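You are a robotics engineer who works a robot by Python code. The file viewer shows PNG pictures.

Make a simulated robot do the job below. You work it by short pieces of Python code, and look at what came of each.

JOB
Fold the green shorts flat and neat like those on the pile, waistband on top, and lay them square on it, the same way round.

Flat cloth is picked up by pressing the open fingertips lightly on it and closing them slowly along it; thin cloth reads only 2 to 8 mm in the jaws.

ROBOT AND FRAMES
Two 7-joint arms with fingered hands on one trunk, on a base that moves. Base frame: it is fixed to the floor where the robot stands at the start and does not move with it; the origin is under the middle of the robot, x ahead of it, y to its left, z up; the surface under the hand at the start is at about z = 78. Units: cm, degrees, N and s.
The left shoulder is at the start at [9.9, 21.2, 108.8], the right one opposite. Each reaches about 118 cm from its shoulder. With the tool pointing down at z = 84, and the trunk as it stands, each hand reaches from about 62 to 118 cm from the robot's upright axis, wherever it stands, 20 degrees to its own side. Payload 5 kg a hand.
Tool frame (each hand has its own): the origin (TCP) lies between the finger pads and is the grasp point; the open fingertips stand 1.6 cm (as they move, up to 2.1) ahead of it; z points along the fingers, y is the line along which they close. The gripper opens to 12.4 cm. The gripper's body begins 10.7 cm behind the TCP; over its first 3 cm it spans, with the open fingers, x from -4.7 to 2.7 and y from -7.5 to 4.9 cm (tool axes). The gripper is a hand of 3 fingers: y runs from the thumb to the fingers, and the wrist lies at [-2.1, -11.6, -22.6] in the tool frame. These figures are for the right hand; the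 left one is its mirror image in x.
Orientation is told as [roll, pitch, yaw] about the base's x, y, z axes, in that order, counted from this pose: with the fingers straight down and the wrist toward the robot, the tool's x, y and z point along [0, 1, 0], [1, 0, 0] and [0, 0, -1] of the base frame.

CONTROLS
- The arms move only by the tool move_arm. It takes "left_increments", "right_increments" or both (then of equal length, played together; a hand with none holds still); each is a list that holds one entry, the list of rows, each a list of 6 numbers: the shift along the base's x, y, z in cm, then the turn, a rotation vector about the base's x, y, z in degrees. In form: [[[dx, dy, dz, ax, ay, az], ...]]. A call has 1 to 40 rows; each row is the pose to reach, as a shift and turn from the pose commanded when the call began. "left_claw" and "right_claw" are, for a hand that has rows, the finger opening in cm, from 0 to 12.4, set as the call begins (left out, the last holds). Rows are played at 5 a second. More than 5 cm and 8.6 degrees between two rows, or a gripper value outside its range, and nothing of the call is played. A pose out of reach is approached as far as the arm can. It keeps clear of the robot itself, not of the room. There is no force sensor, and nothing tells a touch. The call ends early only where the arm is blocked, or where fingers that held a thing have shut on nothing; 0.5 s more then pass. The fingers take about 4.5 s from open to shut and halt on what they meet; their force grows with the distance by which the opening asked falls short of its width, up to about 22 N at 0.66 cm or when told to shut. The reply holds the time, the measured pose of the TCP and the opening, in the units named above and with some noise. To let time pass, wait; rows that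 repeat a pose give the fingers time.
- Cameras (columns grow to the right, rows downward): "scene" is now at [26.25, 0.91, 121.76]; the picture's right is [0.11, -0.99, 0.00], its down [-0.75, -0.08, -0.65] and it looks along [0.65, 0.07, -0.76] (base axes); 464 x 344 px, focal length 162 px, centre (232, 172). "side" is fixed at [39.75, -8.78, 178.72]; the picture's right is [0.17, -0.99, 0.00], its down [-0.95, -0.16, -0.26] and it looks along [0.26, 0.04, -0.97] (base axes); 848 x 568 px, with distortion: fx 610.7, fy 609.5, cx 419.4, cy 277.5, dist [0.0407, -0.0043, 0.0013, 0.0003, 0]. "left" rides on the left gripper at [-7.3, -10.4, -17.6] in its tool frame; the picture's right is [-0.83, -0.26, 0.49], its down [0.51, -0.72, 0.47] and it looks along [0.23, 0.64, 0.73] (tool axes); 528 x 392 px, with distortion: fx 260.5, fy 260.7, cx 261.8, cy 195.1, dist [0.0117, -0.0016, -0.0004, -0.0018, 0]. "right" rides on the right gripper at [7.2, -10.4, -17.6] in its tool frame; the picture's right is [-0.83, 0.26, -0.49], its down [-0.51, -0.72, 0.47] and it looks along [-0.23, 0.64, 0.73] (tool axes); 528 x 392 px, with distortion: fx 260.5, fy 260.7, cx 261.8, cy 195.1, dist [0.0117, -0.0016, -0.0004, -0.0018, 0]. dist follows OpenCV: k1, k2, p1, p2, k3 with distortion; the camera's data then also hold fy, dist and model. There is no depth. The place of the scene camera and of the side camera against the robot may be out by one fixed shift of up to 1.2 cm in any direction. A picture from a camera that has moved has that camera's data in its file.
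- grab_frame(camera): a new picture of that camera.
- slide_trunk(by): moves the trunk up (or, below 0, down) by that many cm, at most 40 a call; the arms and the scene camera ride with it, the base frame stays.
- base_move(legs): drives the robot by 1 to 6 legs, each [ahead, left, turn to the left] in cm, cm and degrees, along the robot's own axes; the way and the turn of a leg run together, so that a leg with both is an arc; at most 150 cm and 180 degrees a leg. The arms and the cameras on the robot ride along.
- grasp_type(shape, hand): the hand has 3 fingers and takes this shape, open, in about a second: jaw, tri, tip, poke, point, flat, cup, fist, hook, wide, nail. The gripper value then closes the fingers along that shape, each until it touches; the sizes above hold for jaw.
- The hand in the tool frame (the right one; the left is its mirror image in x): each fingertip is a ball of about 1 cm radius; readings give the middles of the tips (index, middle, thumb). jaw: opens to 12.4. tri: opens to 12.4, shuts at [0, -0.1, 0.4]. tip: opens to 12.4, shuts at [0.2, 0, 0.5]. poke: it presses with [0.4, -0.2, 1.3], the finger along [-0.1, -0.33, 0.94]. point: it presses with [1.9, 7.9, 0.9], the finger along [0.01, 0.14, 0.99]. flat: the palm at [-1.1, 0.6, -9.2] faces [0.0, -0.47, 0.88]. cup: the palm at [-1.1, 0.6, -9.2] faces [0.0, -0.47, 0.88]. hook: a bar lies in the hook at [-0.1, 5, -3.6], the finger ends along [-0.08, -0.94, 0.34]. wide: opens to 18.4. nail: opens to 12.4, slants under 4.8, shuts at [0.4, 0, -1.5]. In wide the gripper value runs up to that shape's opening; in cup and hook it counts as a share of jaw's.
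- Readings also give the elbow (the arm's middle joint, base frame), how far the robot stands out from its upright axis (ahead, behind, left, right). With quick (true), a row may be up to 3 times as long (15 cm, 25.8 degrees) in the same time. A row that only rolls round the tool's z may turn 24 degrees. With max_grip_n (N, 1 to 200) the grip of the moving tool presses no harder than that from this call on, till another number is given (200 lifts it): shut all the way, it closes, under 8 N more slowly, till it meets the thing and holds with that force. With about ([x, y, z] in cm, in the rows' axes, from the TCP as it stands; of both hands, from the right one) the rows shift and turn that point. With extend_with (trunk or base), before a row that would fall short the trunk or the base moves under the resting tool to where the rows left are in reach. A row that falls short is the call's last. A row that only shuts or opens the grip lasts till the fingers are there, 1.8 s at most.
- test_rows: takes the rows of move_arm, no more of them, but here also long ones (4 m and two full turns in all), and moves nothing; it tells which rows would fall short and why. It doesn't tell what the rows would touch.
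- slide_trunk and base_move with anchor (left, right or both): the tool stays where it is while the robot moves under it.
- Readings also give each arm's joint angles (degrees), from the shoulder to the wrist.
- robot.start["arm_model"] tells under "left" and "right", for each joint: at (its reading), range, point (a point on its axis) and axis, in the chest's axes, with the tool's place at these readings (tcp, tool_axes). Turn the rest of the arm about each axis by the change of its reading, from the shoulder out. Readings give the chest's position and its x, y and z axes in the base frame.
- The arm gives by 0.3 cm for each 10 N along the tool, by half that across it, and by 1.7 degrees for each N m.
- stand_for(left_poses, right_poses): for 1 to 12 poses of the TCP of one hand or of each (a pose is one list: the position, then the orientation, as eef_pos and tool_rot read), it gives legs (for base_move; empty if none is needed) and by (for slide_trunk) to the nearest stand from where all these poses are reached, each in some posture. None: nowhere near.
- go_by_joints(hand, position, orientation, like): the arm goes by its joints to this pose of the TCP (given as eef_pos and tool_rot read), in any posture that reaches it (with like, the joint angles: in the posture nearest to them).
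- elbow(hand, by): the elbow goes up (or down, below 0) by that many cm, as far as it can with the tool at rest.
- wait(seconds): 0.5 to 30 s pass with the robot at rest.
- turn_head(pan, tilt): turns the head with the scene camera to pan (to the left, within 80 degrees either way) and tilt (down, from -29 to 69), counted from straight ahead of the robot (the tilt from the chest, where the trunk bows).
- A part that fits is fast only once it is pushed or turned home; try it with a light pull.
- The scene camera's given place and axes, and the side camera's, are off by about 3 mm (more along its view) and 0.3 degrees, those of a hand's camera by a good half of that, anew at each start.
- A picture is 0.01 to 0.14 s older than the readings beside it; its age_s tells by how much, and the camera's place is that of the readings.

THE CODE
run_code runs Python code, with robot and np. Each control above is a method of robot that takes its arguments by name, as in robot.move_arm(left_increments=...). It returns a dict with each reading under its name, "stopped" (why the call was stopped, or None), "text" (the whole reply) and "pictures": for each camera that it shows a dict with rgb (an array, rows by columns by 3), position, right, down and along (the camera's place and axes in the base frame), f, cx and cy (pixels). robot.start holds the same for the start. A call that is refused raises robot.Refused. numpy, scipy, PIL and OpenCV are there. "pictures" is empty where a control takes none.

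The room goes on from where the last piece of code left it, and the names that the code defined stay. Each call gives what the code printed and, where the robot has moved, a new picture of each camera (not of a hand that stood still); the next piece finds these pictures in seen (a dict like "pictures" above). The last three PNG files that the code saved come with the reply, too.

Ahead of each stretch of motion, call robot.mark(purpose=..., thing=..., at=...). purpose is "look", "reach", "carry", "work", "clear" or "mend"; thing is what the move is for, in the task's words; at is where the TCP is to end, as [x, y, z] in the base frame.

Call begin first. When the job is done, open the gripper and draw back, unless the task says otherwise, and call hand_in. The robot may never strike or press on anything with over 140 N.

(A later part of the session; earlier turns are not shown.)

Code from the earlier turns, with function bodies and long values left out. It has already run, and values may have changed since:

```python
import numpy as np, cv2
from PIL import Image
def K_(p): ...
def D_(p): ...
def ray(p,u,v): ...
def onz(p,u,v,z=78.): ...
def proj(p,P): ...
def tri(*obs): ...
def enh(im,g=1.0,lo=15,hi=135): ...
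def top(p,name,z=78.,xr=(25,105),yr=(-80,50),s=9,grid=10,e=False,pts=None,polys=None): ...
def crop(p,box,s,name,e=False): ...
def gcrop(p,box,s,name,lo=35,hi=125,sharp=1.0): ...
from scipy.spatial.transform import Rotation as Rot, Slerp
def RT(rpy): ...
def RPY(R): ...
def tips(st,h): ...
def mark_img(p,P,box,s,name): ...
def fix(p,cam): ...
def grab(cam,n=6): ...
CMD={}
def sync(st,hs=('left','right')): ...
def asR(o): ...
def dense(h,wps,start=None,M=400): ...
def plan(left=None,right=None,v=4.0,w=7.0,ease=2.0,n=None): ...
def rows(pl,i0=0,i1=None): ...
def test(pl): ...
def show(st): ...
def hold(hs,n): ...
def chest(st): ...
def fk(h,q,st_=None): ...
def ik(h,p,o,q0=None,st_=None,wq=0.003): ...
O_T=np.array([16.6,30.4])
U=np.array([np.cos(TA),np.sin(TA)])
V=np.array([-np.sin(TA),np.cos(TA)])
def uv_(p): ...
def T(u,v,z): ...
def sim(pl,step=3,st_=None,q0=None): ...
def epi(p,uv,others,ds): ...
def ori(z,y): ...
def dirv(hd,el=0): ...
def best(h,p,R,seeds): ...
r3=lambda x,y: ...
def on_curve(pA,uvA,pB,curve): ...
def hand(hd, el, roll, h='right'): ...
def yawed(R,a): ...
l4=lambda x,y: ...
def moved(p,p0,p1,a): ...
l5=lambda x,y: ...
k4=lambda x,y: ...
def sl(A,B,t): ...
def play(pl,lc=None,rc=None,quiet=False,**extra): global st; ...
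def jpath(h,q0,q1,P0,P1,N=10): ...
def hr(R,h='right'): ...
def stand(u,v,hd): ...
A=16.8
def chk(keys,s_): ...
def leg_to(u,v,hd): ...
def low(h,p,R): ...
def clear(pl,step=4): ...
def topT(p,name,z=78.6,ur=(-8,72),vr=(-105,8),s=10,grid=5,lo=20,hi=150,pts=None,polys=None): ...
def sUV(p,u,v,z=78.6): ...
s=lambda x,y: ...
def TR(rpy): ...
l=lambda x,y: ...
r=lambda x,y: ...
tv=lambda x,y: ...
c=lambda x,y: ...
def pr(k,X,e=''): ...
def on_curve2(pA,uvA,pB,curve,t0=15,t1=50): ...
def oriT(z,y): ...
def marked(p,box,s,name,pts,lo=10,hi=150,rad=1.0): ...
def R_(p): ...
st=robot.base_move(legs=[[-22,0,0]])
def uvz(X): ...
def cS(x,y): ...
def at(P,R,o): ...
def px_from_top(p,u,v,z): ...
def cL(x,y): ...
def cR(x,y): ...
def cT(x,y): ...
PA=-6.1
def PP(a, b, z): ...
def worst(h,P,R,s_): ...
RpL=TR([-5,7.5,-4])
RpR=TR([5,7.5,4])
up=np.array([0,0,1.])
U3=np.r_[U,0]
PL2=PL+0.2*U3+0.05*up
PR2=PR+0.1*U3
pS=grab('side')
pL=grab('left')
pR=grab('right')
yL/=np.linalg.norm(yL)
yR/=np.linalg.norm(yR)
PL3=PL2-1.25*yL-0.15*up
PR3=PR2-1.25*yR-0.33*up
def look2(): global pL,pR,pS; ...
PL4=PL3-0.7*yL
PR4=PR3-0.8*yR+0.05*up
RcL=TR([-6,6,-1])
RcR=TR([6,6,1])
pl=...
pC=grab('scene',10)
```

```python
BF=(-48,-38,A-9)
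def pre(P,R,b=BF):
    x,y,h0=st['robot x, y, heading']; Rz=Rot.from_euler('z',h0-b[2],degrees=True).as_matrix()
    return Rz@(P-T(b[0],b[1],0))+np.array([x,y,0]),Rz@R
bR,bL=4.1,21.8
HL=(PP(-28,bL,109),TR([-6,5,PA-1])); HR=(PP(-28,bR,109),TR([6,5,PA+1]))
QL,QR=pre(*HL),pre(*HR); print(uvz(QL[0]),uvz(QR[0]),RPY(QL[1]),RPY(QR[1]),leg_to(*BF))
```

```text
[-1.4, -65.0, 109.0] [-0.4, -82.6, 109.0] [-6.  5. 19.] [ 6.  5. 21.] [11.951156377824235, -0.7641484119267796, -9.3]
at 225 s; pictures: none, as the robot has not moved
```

```python
def pair(u,v,z,yaw,pit=5,half=8.85,ro=6):
    c=T(u,v,z); d=dirv(A+yaw+90,0)
    return (c+half*d,TR([-ro,pit,yaw-1])),(c-half*d,TR([ro,pit,yaw+1]))
W=[pair(20.5,-23.6,98.5,-0.6),pair(15.5,-25.5,105.5,0),pair(10,-36,108.7,1),pair(3.5,-55,109,2),(QL,QR)]
pl=plan(left=[w[0] for w in W],right=[w[1] for w in W],v=2.6,w=5,ease=4)
test(pl); sim(pl,6)
for i in range(0,len(pl['right']),6): print(i,np.round(worst('right',*pl['right'][i],st)),round(np.linalg.norm(pl['left'][i][0]-pl['right'][i][0]),2))
```

```text
32 rows: every row is in reach
left fingertips at the last pose, as now bent (base frame): [[35.4, -32.7, 108.5], [34.6, -30.5, 108.3], [32.9, -32.8, 108.8]]
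right fingertips at the last pose, as now bent (base frame): [[40.8, -47.5, 108.6], [41.8, -49.8, 108.4], [38.7, -49.3, 108.9]]
left 0 [45. 24. 90.] [-6.  6. 16.] q [ 81.  41. -60.  86.  51. -68.  41.] err 0.0 0.0 elb [ -7.  38. 110.] wr [ 35.  25. 114.]
left 6 [ 39.  22. 101.] [-6.  5. 15.] q [ 87.  49. -61. 101.  56. -75.  48.] err 0.0 0.0 elb [-11.  42. 116.] wr [ 29.  23. 124.]
left 12 [ 34.  11. 108.] [-6.  5. 17.] q [ 98.  48. -69. 114.  59. -84.  65.] err 0.0 0.0 elb [ -8.  42. 122.] wr [ 24.  12. 131.]
left 18 [ 33.  -4. 109.] [-6.  5. 17.] q [109.  35. -82. 118.  59. -87.  84.] err 0.0 0.0 elb [  1.  36. 127.] wr [ 23.  -3. 132.]
left 24 [ 33. -20. 109.] [-6.  5. 18.] q [118.  18. -91. 113.  62. -87. 100.] err 0.0 0.0 elb [ 10.  24. 133.] wr [ 23. -18. 132.]
left 30 [ 34. -32. 109.] [-6.  5. 19.] q [123.   2. -95. 104.  66. -86. 108.] err 0.0 0.0 elb [ 15.  12. 137.] wr [ 23. -31. 132.]
left 31 [ 34. -32. 109.] [-6.  5. 19.] q [124.   2. -97. 104.  68. -84. 109.] err 0.0 0.0 elb [ 15.  12. 138.] wr [ 23. -31. 132.]
right 0 [50.  7. 90.] [ 6.  6. 18.] q [ 113.   21. -109.   81. -117.   54. -104.] err 0.0 0.0 elb [ 30. -40. 128.] wr [ 43.  -0. 114.]
right 6 [ 44.   5. 101.] [ 6.  5. 17.] q [ 118.   27. -103.   96. -117.   65. -100.] err 0.0 0.0 elb [ 29. -46. 132.] wr [ 36.  -3. 124.]
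right 12 [ 40.  -6. 108.] [ 6.  5. 19.] q [ 121.   42.  -97.  113. -114.   71. -103.] err 0.0 0.0 elb [ 26. -57. 134.] wr [ 32. -13. 131.]
right 18 [ 39. -21. 109.] [ 6.  5. 19.] q [ 119.   61.  -93.  122. -112.   70. -115.] err 0.0 0.0 elb [ 18. -71. 132.] wr [ 31. -29. 132.]
right 24 [ 39. -36. 109.] [ 6.  5. 20.] q [ 115.   79.  -89.  123. -106.   66. -133.] err 0.0 0.0 elb [  7. -81. 130.] wr [ 31. -44. 132.]
right 30 [ 40. -49. 109.] [ 6.  5. 21.] q [ 111.   90.  -84.  118.  -97.   63. -151.] err 0.0 0.0 elb [ -1. -85. 129.] wr [ 33. -56. 132.]
right 31 [ 40. -49. 109.] [ 6.  5. 21.] q [ 108.   90.  -81.  118.  -97.   63. -152.] err 0.0 0.0 elb [ -1. -85. 129.] wr [ 33. -56. 132.]
0 [ 75. -73.] 17.7
6 [ 67. -77.] 17.7
12 [ 57. -87.] 17.7
18 [ 51. -98.] 17.72
24 [  50. -104.] 17.68
30 [  54. -105.] 17.7
at 225 s; pictures: scene, side
```

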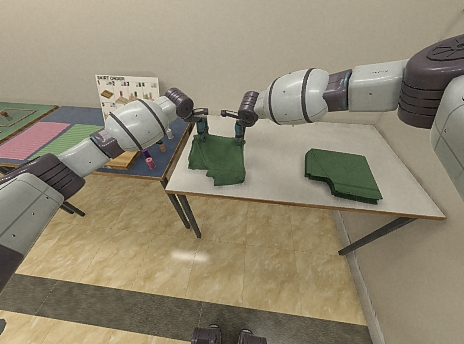

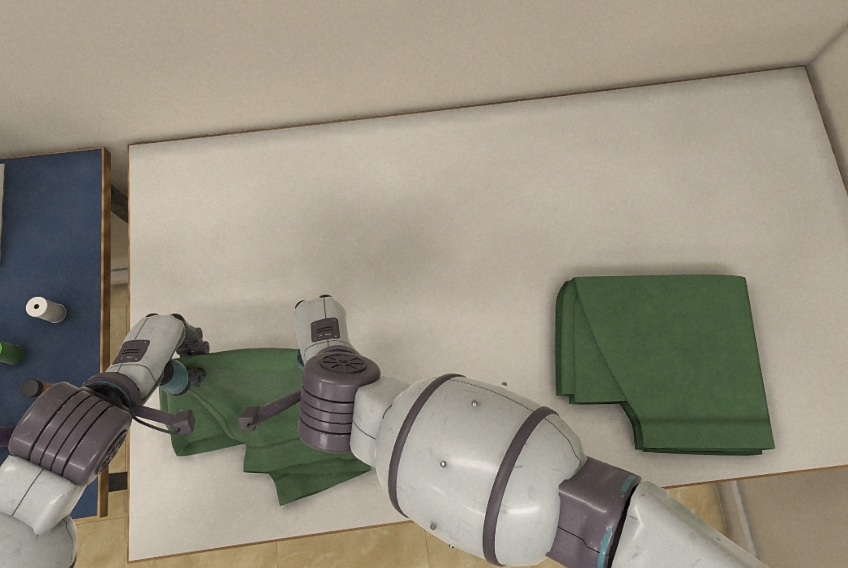

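```python
pl=plan(left=[w[0] for w in W[:2]]+[pair(13,-29,108,0.4)[0]],right=[w[1] for w in W[:2]]+[pair(13,-29,108,0.4)[1]],v=2.2,w=5,ease=3)
play(pl)
pS=grab('side'); pL=grab('left'); pR=grab('right'); pC=grab('scene',10)
for h in ('left','right'): print(st[h+'_fingertips'])
im=np.concatenate([pL['rgb'],pR['rgb']],1); Image.fromarray(im).resize((im.shape[1]*3//2,im.shape[0]*3//2),Image.BICUBIC).save('b.png')
gcrop(pC,(165,95,275,205),10,'c.png',lo=10,hi=150)
```

```text
["left joints allow a turn about the tool's z of: [210.0, -140.0]", "right joints allow a turn about the tool's z of: [310.0, -50.0]"]
t 227.9 stopped: None
left [34.75, 14.85, 107.99] [-5.9, 5.1, 16.0] gap 0.52 q [87.2, 46.4, -54.2, 111.8, 55.9, -88.7, 54.8] elb [-9.2, 40.81, 115.59]
right [39.97, -2.04, 108.0] [5.9, 4.9, 18.2] gap 0.84 q [135.6, 33.0, -115.9, 108.8, -107.9, 58.6, -95.9] elb [25.9, -51.29, 143.7]
[[-0.79, 1.24, 0.47], [1.46, 1.17, 0.48], [-0.1, -1.19, 0.28]]
[[0.88, 1.19, 0.36], [-1.52, 1.23, 0.41], [0.1, -1.43, 0.28]]
at 229 s; pictures: scene, right, left, side, b.png, c.png
```

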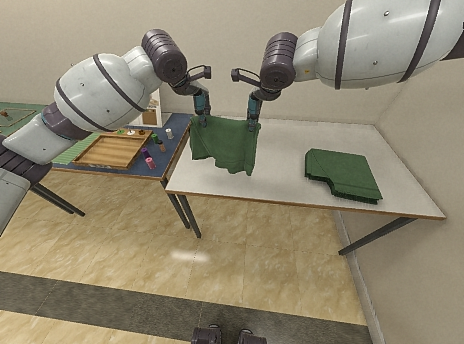

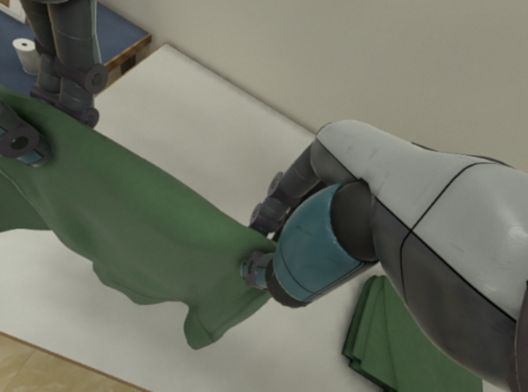

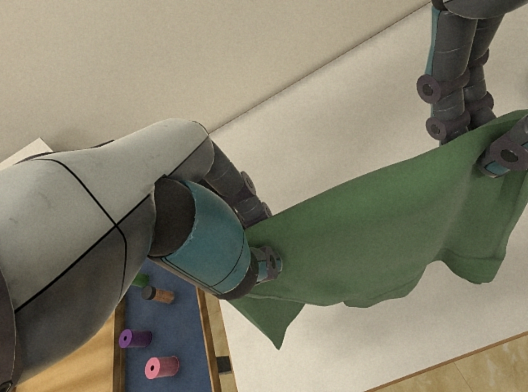

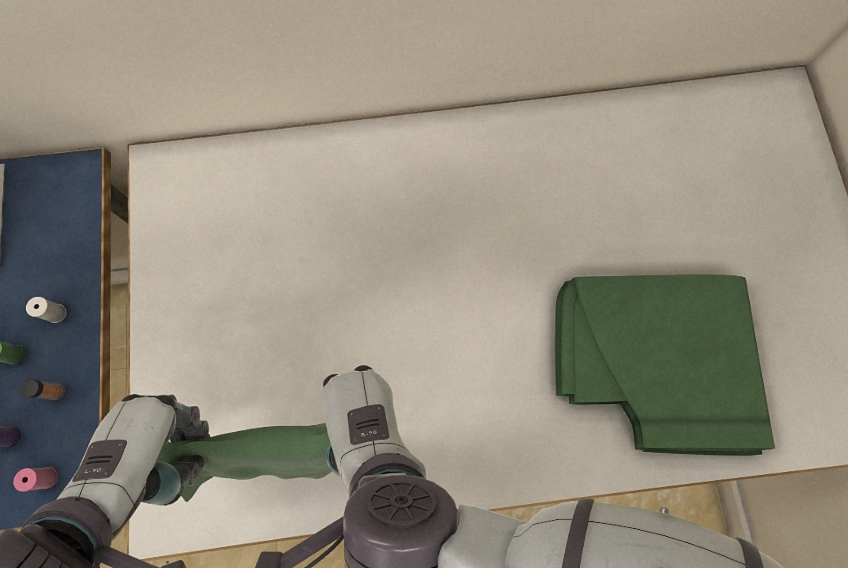

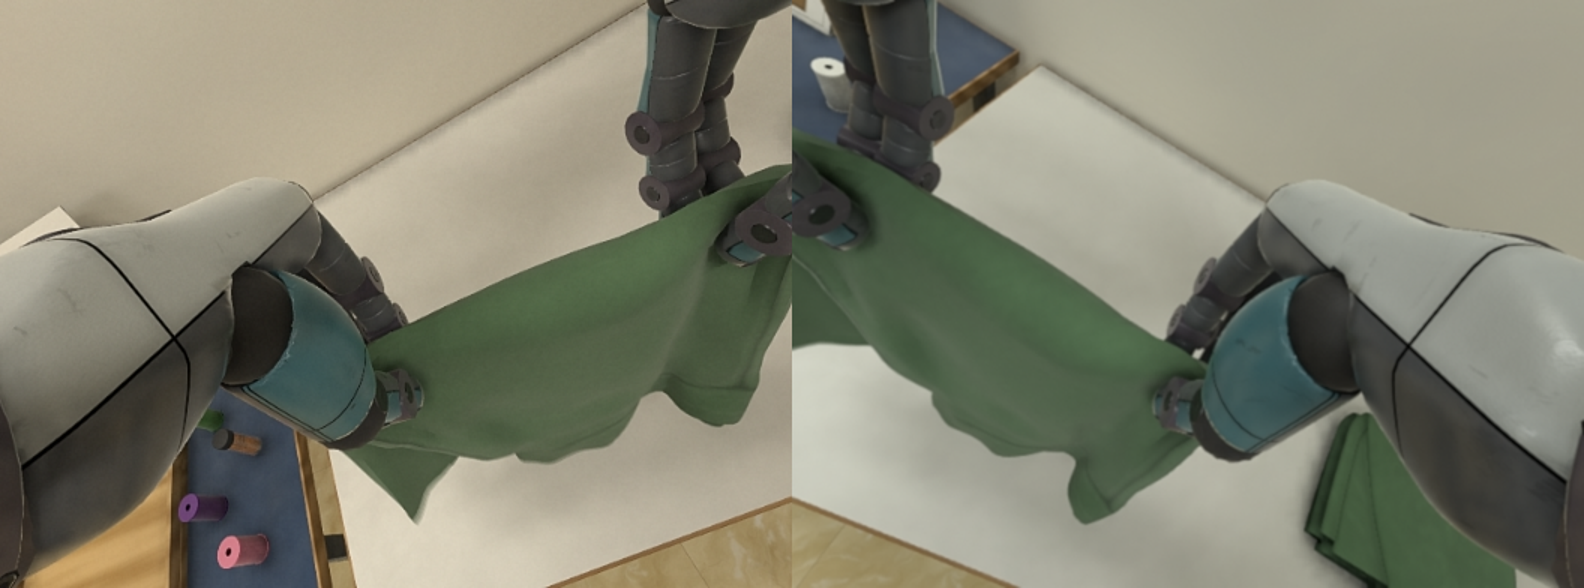

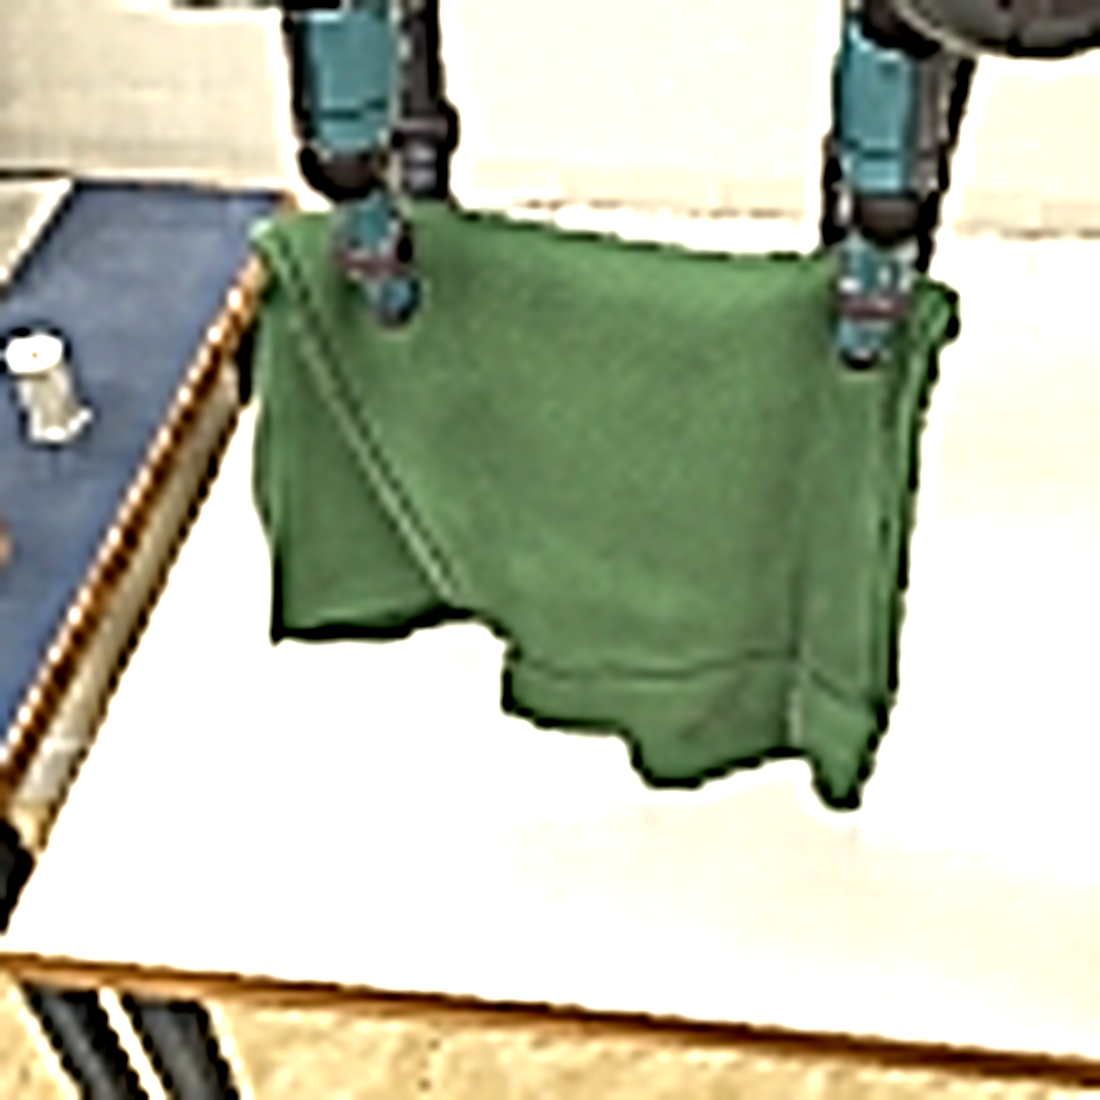

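```python
def cC(x,y): return (pC,165+x/10-.5,95+y/10-.5)
def cL(x,y): return (pL,x/1.5-.5,y/1.5-.5)
def cR(x,y): return (pR,(x-792)/1.5-.5,y/1.5-.5)
for nm,ob in [('upper corner',[cC(508,705),cL(517,458),cR(933,403)]),('lower corner',[cC(655,780),cR(1003,455)]),('right end',[cC(845,805),cL(735,422),cR(1085,522)]),
              ('hem corner',[cC(275,638),cL(416,520),(pS,187,501)]),('notch',[cC(800,750),cL(662,393),cR(1074,458)])]:
    X,e=tri(*ob); print(nm,uvz(X),e)
print([uvz(x) for h in ('left','right') for x in tips(st,h)])
# front view in the plane of the hands
def front(p,name,u0,vr=(-50,-5),zr=(76,116),s=22):
    vs=np.arange(vr[1],vr[0],-1/s); zs=np.arange(zr[1],zr[0],-1/s); Vv,Zz=np.meshgrid(vs,zs)
    P=np.c_[O_T+u0*U+Vv.reshape(-1,1)*V,Zz.ravel()]; q=proj(p,P).astype(np.float32)
    im=cv2.remap(p['rgb'],q[:,0].reshape(Vv.shape),q[:,1].reshape(Vv.shape),cv2.INTER_CUBIC).astype(np.float32); im=(np.clip((im-10)/130,0,1)*255).astype(np.uint8)
    for z in range(80,zr[1],5):
        cv2.putText(im,str(z),(2,int((zr[1]-z)*s)+4),0,.45,(255,0,0),1)
        for v in range(int(np.ceil(vr[0]/5))*5,vr[1],5): cv2.circle(im,(int((vr[1]-v)*s),int((zr[1]-z)*s)),1,(255,255,0),-1)
    for v in range(int(np.ceil(vr[0]/5))*5,vr[1],5): cv2.putText(im,str(v),(int((vr[1]-v)*s)-12,12),0,.45,(0,0,255),1)
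    Image.fromarray(im).save(name)
front(pC,'a.png',12.5)
```

```text
upper corner [9.7, -23.2, 88.5] [0.13, 0.24, 0.13]
lower corner [8.5, -30.2, 85.5] [0.03, 0.03]
right end [6.0, -39.1, 88.1] [0.22, 0.19, 0.18]
hem corner [7.8, -14.1, 93.6] [0.27, 0.14, 0.41]
notch [10.2, -36.5, 86.6] [0.25, 0.32, 0.53]
[[14.1, -21.0, 107.5], [14.0, -18.7, 107.3], [11.7, -20.2, 107.8], [14.1, -36.9, 107.6], [14.2, -39.3, 107.3], [11.5, -37.7, 107.9]]
at 229 s; pictures: a.png
```

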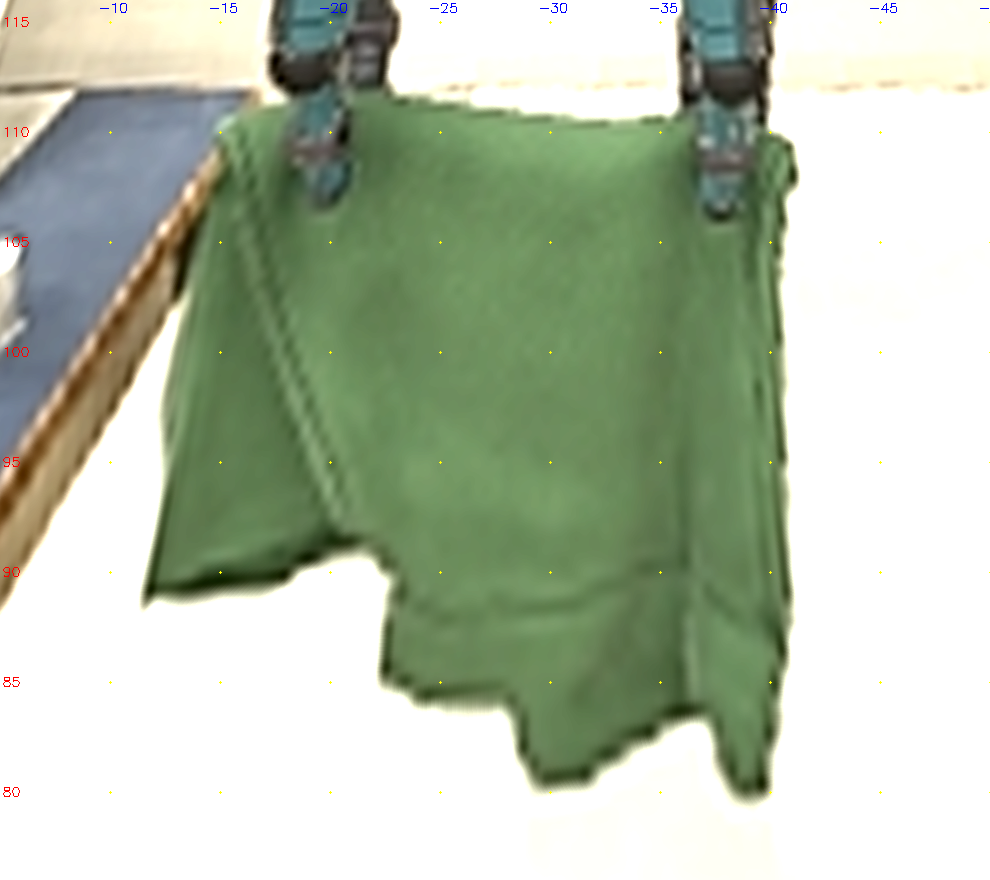

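```python
bR,bL=3.9,21.65
HL=(PP(-25.8,bL,107.6),TR([-5,5,PA-1])); HR=(PP(-25.8,bR,107.6),TR([5,5,PA+1]))
QL,QR=pre(*HL),pre(*HR); print(uvz(QL[0]),uvz(QR[0]))
W=[pair(7.5,-50,108,1.8,ro=5.5),(QL,QR)]
pl=plan(left=[w[0] for w in W],right=[w[1] for w in W],v=2.6,w=5,ease=5)
test(pl)
play(pl)
print('right elbow',uvz(np.array(st['right_elbow'])))
if not st['stopped']:
    lg=leg_to(*BF); print(lg)
    # where the elbow will be after the base move
    x,y,h0=st['robot x, y, heading']; Rz=Rot.from_euler('z',BF[2]-h0,degrees=True).as_matrix()
    print('elbow after',uvz(Rz@(np.array(st['right_elbow'])-[x,y,0])+T(BF[0],BF[1],0)))
```

```text
[0.8, -65.0, 107.6] [1.8, -82.7, 107.6]
23 rows: every row is in reach
left fingertips at the last pose, as now bent (base frame): [[37.5, -32.0, 107.1], [36.7, -29.9, 107.0], [35.0, -32.1, 107.4]]
right fingertips at the last pose, as now bent (base frame): [[42.9, -47.0, 107.2], [43.8, -49.2, 107.0], [40.8, -48.7, 107.5]]
["left joints allow a turn about the tool's z of: [240.0, -90.0]", "right joints allow a turn about the tool's z of: [330.0, -10.0]"]
t 234.8 stopped: None
left [36.14, -31.63, 107.61] [-5.0, 4.9, 18.7] gap 0.52 q [105.0, 1.2, -80.2, 100.5, 51.1, -100.4, 95.4] elb [15.5, 11.5, 122.9]
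right [42.18, -48.24, 107.63] [5.0, 5.1, 21.2] gap 0.84 q [143.0, 87.1, -118.5, 115.5, -98.0, 60.1, -151.6] elb [1.0, -84.29, 130.01]
right elbow [-48.1, -105.3, 130.0]
[11.951156377824235, -0.7641484119267796, -9.3]
elbow after [-47.5, -107.9, 130.0]
at 235 s; pictures: scene, right, left, side
```

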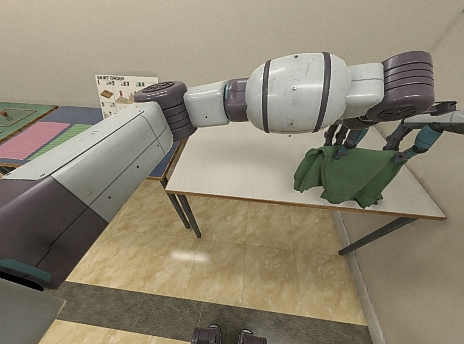

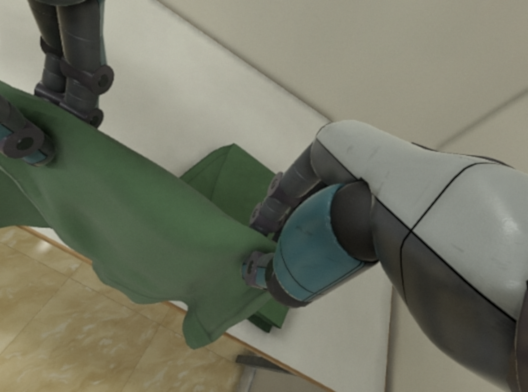

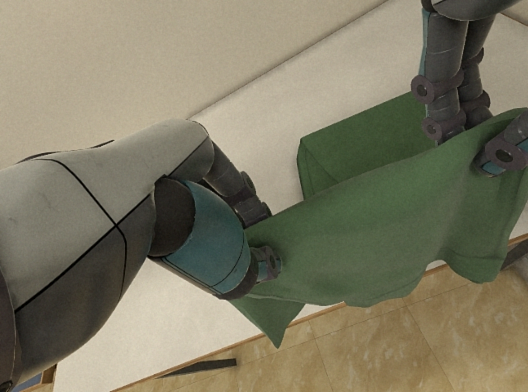

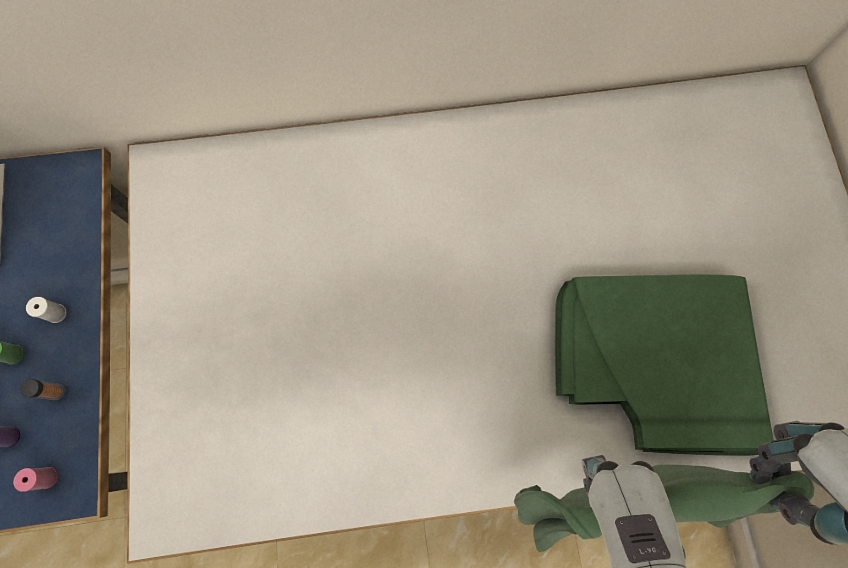

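```python
st=robot.base_move(legs=[lg]); sync(st); show(st); print(st['robot x, y, heading'])
def ab(X):
    u,v=uv_(X); c_,s_=np.cos(np.radians(PA)),np.sin(np.radians(PA)); du,dv=u-30.55,v+100.35
    return [round(du*c_+dv*s_,1),round(-du*s_+dv*c_,1),round(float(X[2]),1)]
print(ab(np.array(st['left_eef_pos'])),ab(np.array(st['right_eef_pos'])),uvz(np.array(st['right_elbow'])))
def pp(a,h,pit,ro=5): return (PP(a,bL,82.3+h),TR([-ro,pit,PA-1])),(PP(a,bR,82.3+h),TR([ro,pit,PA+1]))
WL=[pp(-25.6,19.3,5),pp(-21.5,17.6,5),pp(-16.5,14.7,6),pp(-11.5,10,7),pp(-7.3,5,8),pp(-5.3,2.8,9),pp(-3.8,1.9,10)]
pl=plan(left=[w[0] for w in WL],right=[w[1] for w in WL],v=1.6,w=5,ease=3)
test(pl); sim(pl,5)
pS=grab('side'); pL=grab('left'); pR=grab('right'); pC=grab('scene',10)
im=np.concatenate([pL['rgb'],pR['rgb']],1); Image.fromarray(im).resize((im.shape[1]*3//2,im.shape[0]*3//2),Image.BICUBIC).save('b.png')
gcrop(pC,(270,110,440,250),6,'c.png',lo=10,hi=150)
```

```text
t 237.9 stopped: None
left [45.32, -40.55, 107.61] [-5.0, 4.9, 9.3] gap 0.52 q [105.0, 1.2, -80.2, 100.5, 51.0, -100.4, 95.5] elb [32.01, 5.41, 122.8]
right [48.59, -57.92, 107.64] [5.0, 5.1, 11.8] gap 0.84 q [143.0, 87.1, -118.5, 115.5, -97.9, 60.1, -151.6] elb [2.1, -86.71, 130.0]
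[-18.64, -20.17, 7.6]
[np.float64(-26.0), np.float64(21.5), 107.6] [np.float64(-26.0), np.float64(3.8), 107.6] [-47.7, -107.9, 130.0]
25 rows: every row is in reach
left fingertips at the last pose, as now bent (base frame): [[68.3, -36.9, 83.6], [67.9, -34.6, 83.5], [66.0, -36.6, 84.1]]
right fingertips at the last pose, as now bent (base frame): [[71.3, -52.6, 83.7], [71.7, -54.9, 83.5], [69.0, -54.0, 84.1]]
left 0 [ 45. -41. 107.] [-5.  5.  9.] q [116.   2. -91. 101.  61. -90. 102.] err 0.0 0.0 elb [ 32.   6. 131.] wr [ 35. -38. 131.]
left 5 [ 46. -40. 101.] [-5.  5. 10.] q [115.   2. -97.  99.  58. -85. 105.] err 0.0 0.0 elb [ 32.   6. 130.] wr [ 36. -38. 124.]
left 10 [ 53. -39.  98.] [-5.  6. 10.] q [111.   2. -97.  89.  57. -79.  97.] err 0.0 0.0 elb [ 32.   6. 127.] wr [ 44. -36. 121.]
left 15 [ 59. -38.  93.] [-5.  7. 10.] q [105.   1. -96.  78.  54. -75.  88.] err 0.0 0.0 elb [ 32.   5. 122.] wr [ 50. -35. 116.]
left 20 [ 64. -37.  87.] [-5.  8. 10.] q [ 99.  -2. -94.  65.  52. -70.  80.] err 0.0 0.0 elb [ 31.   2. 117.] wr [ 55. -34. 110.]
left 24 [ 67. -36.  84.] [-5. 10. 10.] q [ 96.  -5. -90.  55.  52. -67.  72.] err 0.0 0.0 elb [ 31.  -0. 115.] wr [ 59. -34. 108.]
right 0 [ 49. -58. 107.] [ 5.  5. 12.] q [ 127.   87. -102.  115.  -99.   61. -152.] err 0.0 0.0 elb [  2. -87. 129.] wr [ 40. -64. 131.]
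right 5 [ 50. -58. 101.] [ 5.  5. 12.] q [ 114.   86.  -97.  114. -103.   54. -150.] err 0.0 0.0 elb [  3. -86. 128.] wr [ 41. -64. 124.]
right 10 [ 57. -56.  98.] [ 5.  6. 12.] q [ 109.   77.  -94.  103. -103.   52. -152.] err 0.0 0.0 elb [ 10. -84. 127.] wr [ 48. -62. 121.]
right 15 [ 62. -55.  93.] [ 5.  7. 12.] q [ 104.   69.  -94.   92. -102.   49. -154.] err 0.0 0.0 elb [ 16. -81. 125.] wr [ 55. -61. 116.]
right 20 [ 67. -54.  87.] [ 5.  8. 12.] q [ 101.   61.  -95.   80.  -99.   45. -159.] err 0.0 0.0 elb [ 21. -77. 123.] wr [ 60. -60. 110.]
right 24 [ 70. -54.  84.] [ 5. 10. 12.] q [  99.   55.  -94.   72.  -96.   46. -164.] err 0.0 0.0 elb [ 24. -73. 121.] wr [ 64. -59. 108.]
at 240 s; pictures: scene, right, left, side, b.png, c.png
```

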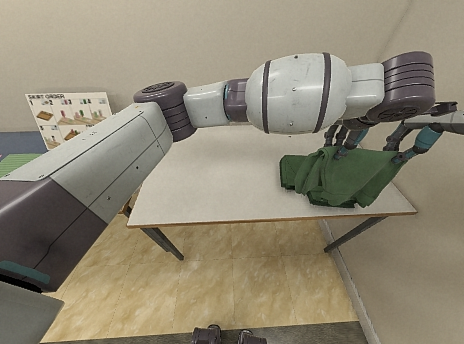

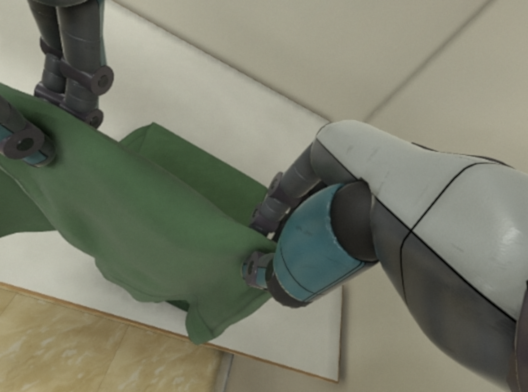

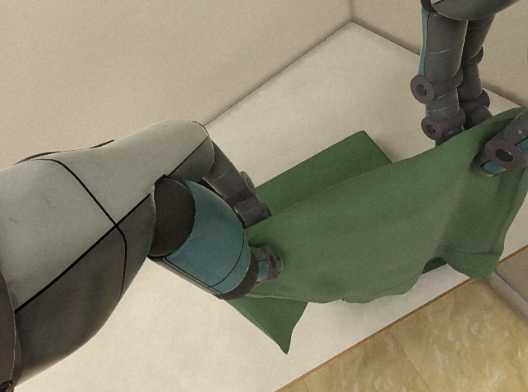

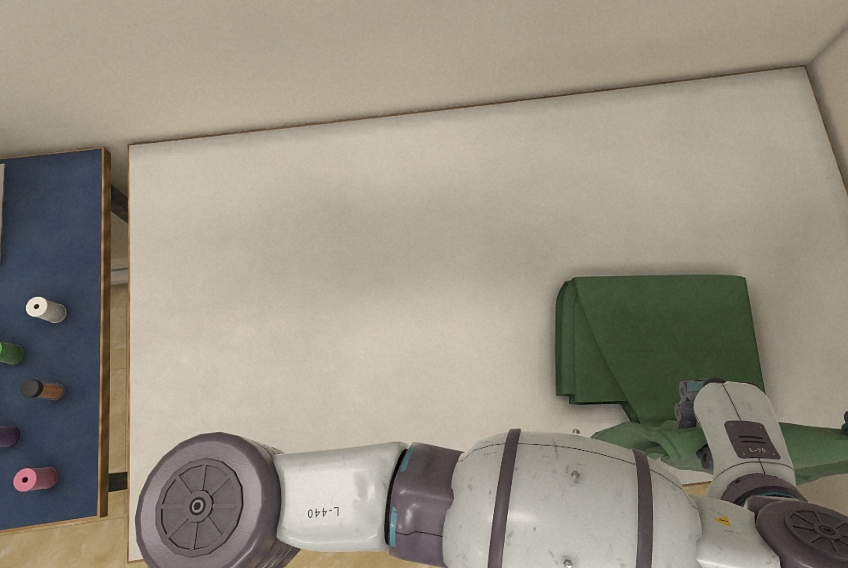

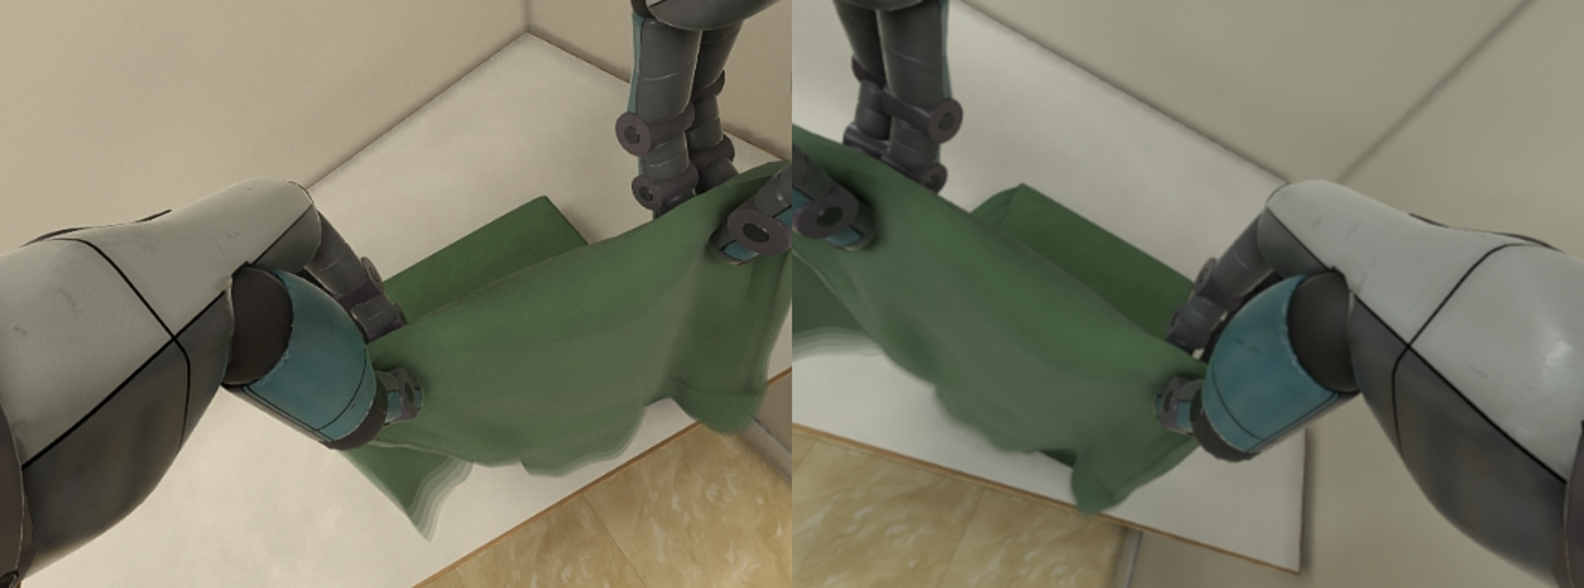

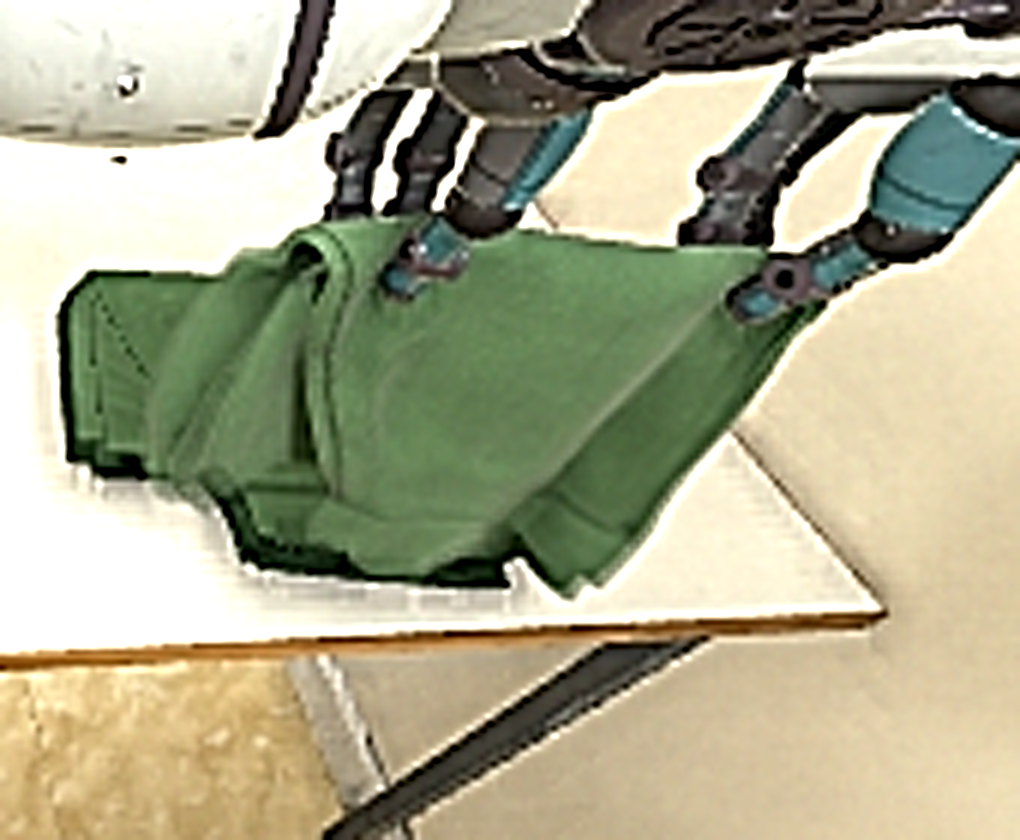

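```python
def ab(X):
    u,v=uv_(X); c_,s_=np.cos(np.radians(PA)),np.sin(np.radians(PA)); du,dv=u-30.55,v+100.35
    return np.round([du*c_+dv*s_,-du*s_+dv*c_,X[2]],1).tolist()
print('foldR',ab(onz(*cL(545,197),z=82.0)),'foldL',ab(onz(*cR(1022,185),z=82.0)))
X,e=tri(cL(545,197),(pS,745.5,276.5)); print(ab(X),e)
X,e=tri(cR(1022,185),(pS,573.5,277)); print(ab(X),e)
pl=plan(left=[w[0] for w in WL[:3]],right=[w[1] for w in WL[:3]],v=1.5,w=5,ease=3)
play(pl)
pS=grab('side'); pL=grab('left'); pR=grab('right'); pC=grab('scene',10)
im=np.concatenate([pL['rgb'],pR['rgb']],1); Image.fromarray(im).resize((im.shape[1]*3//2,im.shape[0]*3//2),Image.BICUBIC).save('b.png')
gcrop(pC,(265,120,405,230),8,'c.png',lo=10,hi=130)
```

```text
foldR [-0.9, 0.2, 82.0] foldL [-0.1, 27.1, 82.0]
[-0.1, -0.4, 81.2] [0.31, 0.31]
[0.3, 27.2, 81.6] [0.12, 0.12]
["left joints allow a turn about the tool's z of: [170.0, -100.0]", "right joints allow a turn about the tool's z of: [340.0, -10.0]"]
t 245.7 stopped: None
left [54.64, -38.61, 96.99] [-4.9, 5.7, 9.8] gap 0.52 q [99.7, 1.9, -85.0, 87.1, 45.8, -87.4, 87.9] elb [31.1, 5.9, 118.18]
right [57.9, -56.06, 97.03] [5.1, 5.8, 11.8] gap 0.84 q [132.0, 73.2, -123.7, 101.3, -98.2, 43.8, -150.4] elb [12.3, -82.72, 132.31]
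at 246 s; pictures: scene, right, left, side, b.png, c.png
```

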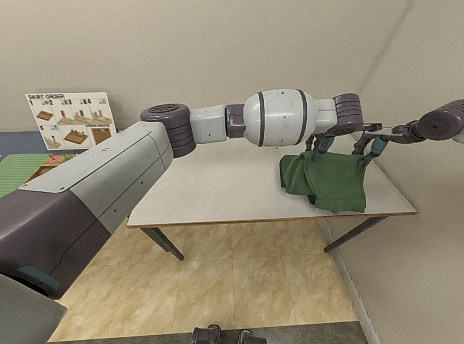

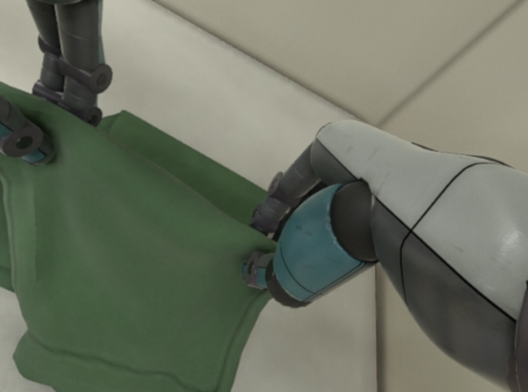

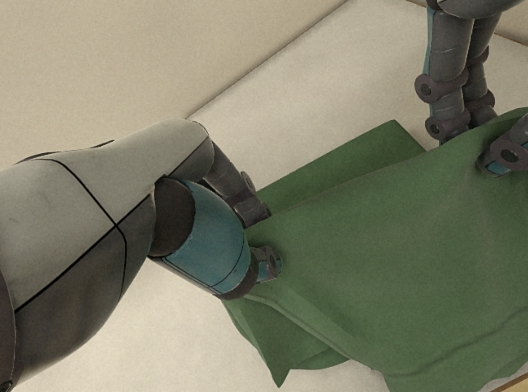

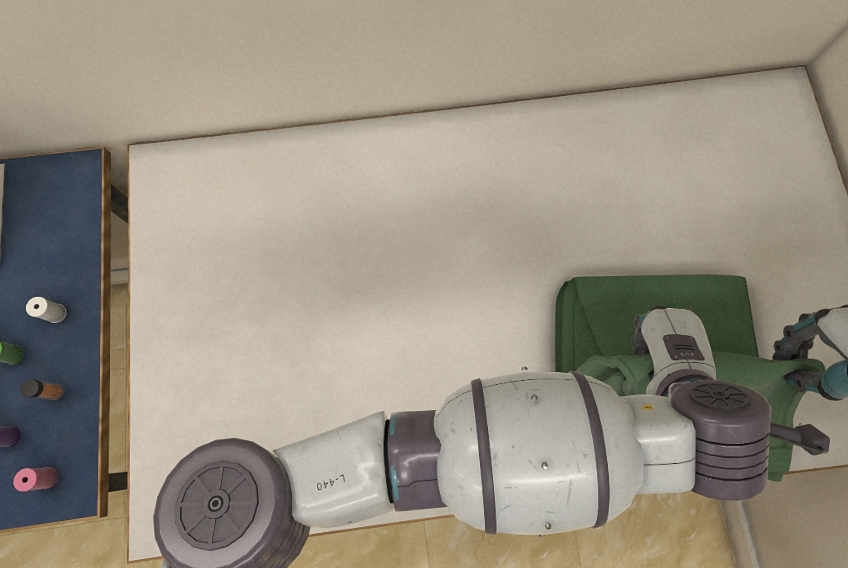

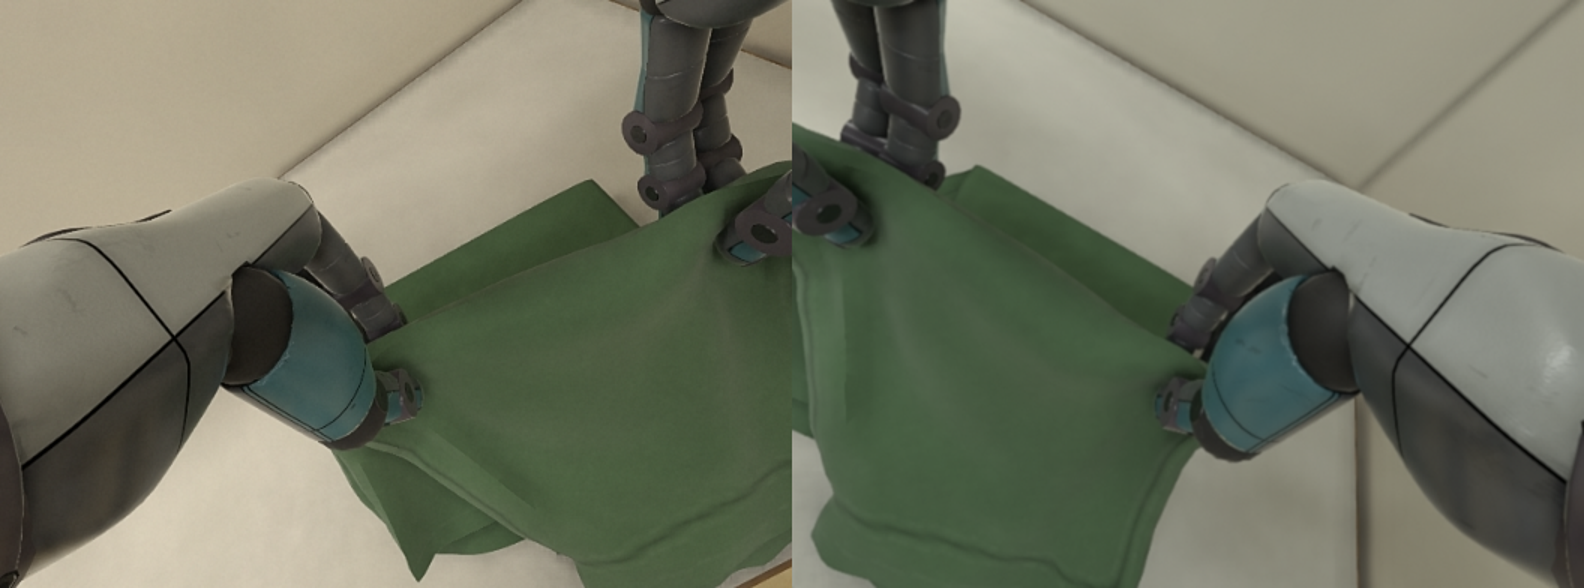

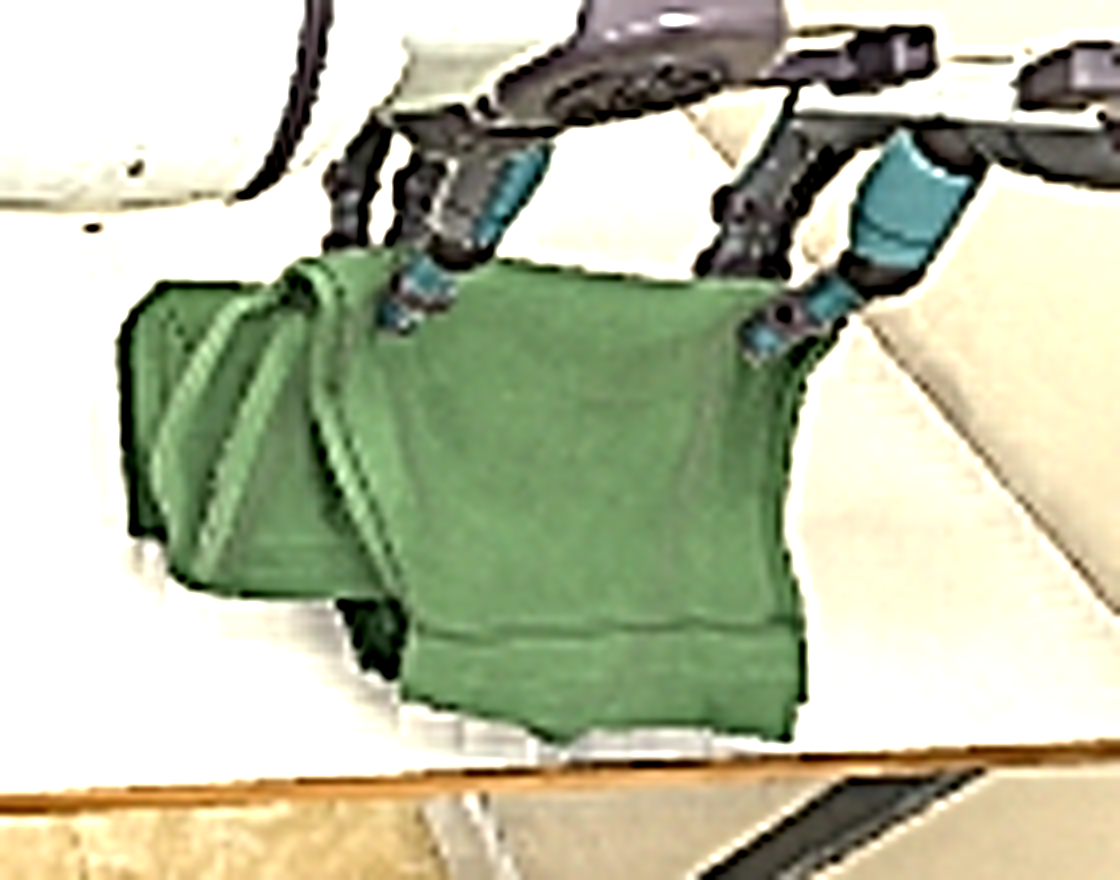

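```python
WL2=[pp(-11.7,10,7),pp(-7.6,5.3,8),pp(-5.6,3.4,9)]
pl=plan(left=[w[0] for w in WL2],right=[w[1] for w in WL2],v=1.5,w=5,ease=3)
play(pl)
pS=grab('side'); pL=grab('left'); pR=grab('right'); pC=grab('scene',10)
def topP(p,name,z=83,ar=(-36,10),br=(-10,42),s=18,lo=10,hi=140):
    as_=np.arange(ar[1],ar[0],-1/s); bs=np.arange(br[1],br[0],-1/s); B_,A_=np.meshgrid(bs,as_)
    o=PP(0,0,z); ea=PP(1,0,z)-o; eb=PP(0,1,z)-o
    P=o+A_.reshape(-1,1)*ea+B_.reshape(-1,1)*eb; q=proj(p,P).astype(np.float32)
    im=cv2.remap(p['rgb'],q[:,0].reshape(A_.shape),q[:,1].reshape(A_.shape),cv2.INTER_CUBIC).astype(np.float32)
    im=im+0.6*(im-cv2.GaussianBlur(im,(0,0),s*.3)); im=(np.clip((im-lo)/(hi-lo),0,1)*255).astype(np.uint8)
    f=lambda a,b:(int(round((br[1]-b)*s)),int(round((ar[1]-a)*s)))
    for a in range(int(np.ceil(ar[0]/5))*5,ar[1],5):
        cv2.putText(im,str(a),(2,f(a,0)[1]+4),0,.42,(255,0,0),1)
        for b in range(int(np.ceil(br[0]/5))*5,br[1],5): cv2.circle(im,f(a,b),1,(230,230,0),-1)
    for b in range(int(np.ceil(br[0]/5))*5,br[1],5): cv2.putText(im,str(b),(f(0,b)[0]-8,12),0,.42,(0,0,255),1)
    cv2.polylines(im,[np.array([f(*x) for x in [(0,0),(0,27.3),(-10,25),(-22.6,19.2),(-26.7,19.2),(-26.7,0)]])],True,(255,0,255),1)
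    cv2.polylines(im,[np.array([f(*x) for x in [(0,27.3),(-3,30.2),(-18.2,31),(-19.5,22)]])],False,(255,0,255),1)
    Image.fromarray(im).save(name)
topP(pC,'a.png')
im=np.concatenate([pL['rgb'],pR['rgb']],1); Image.fromarray(im).resize((im.shape[1]*3//2,im.shape[0]*3//2),Image.BICUBIC).save('b.png')
gcrop(pC,(265,120,405,230),8,'c.png',lo=10,hi=130)
```

```text
["left joints allow a turn about the tool's z of: [100.0, -50.0]", "right joints allow a turn about the tool's z of: [140.0, 0.0]"]
t 249.1 stopped: None
left [65.25, -36.63, 85.7] [-5.1, 8.9, 9.6] gap 0.52 q [94.7, -3.4, -86.6, 61.5, 46.7, -71.4, 74.4] elb [30.3, 1.3, 114.2]
right [68.61, -54.03, 85.73] [5.2, 8.7, 11.8] gap 0.84 q [116.9, 55.8, -121.7, 77.1, -85.3, 34.6, -160.5] elb [24.39, -73.89, 128.9]
at 249 s; pictures: scene, right, left, side, a.png, b.png, c.png
```

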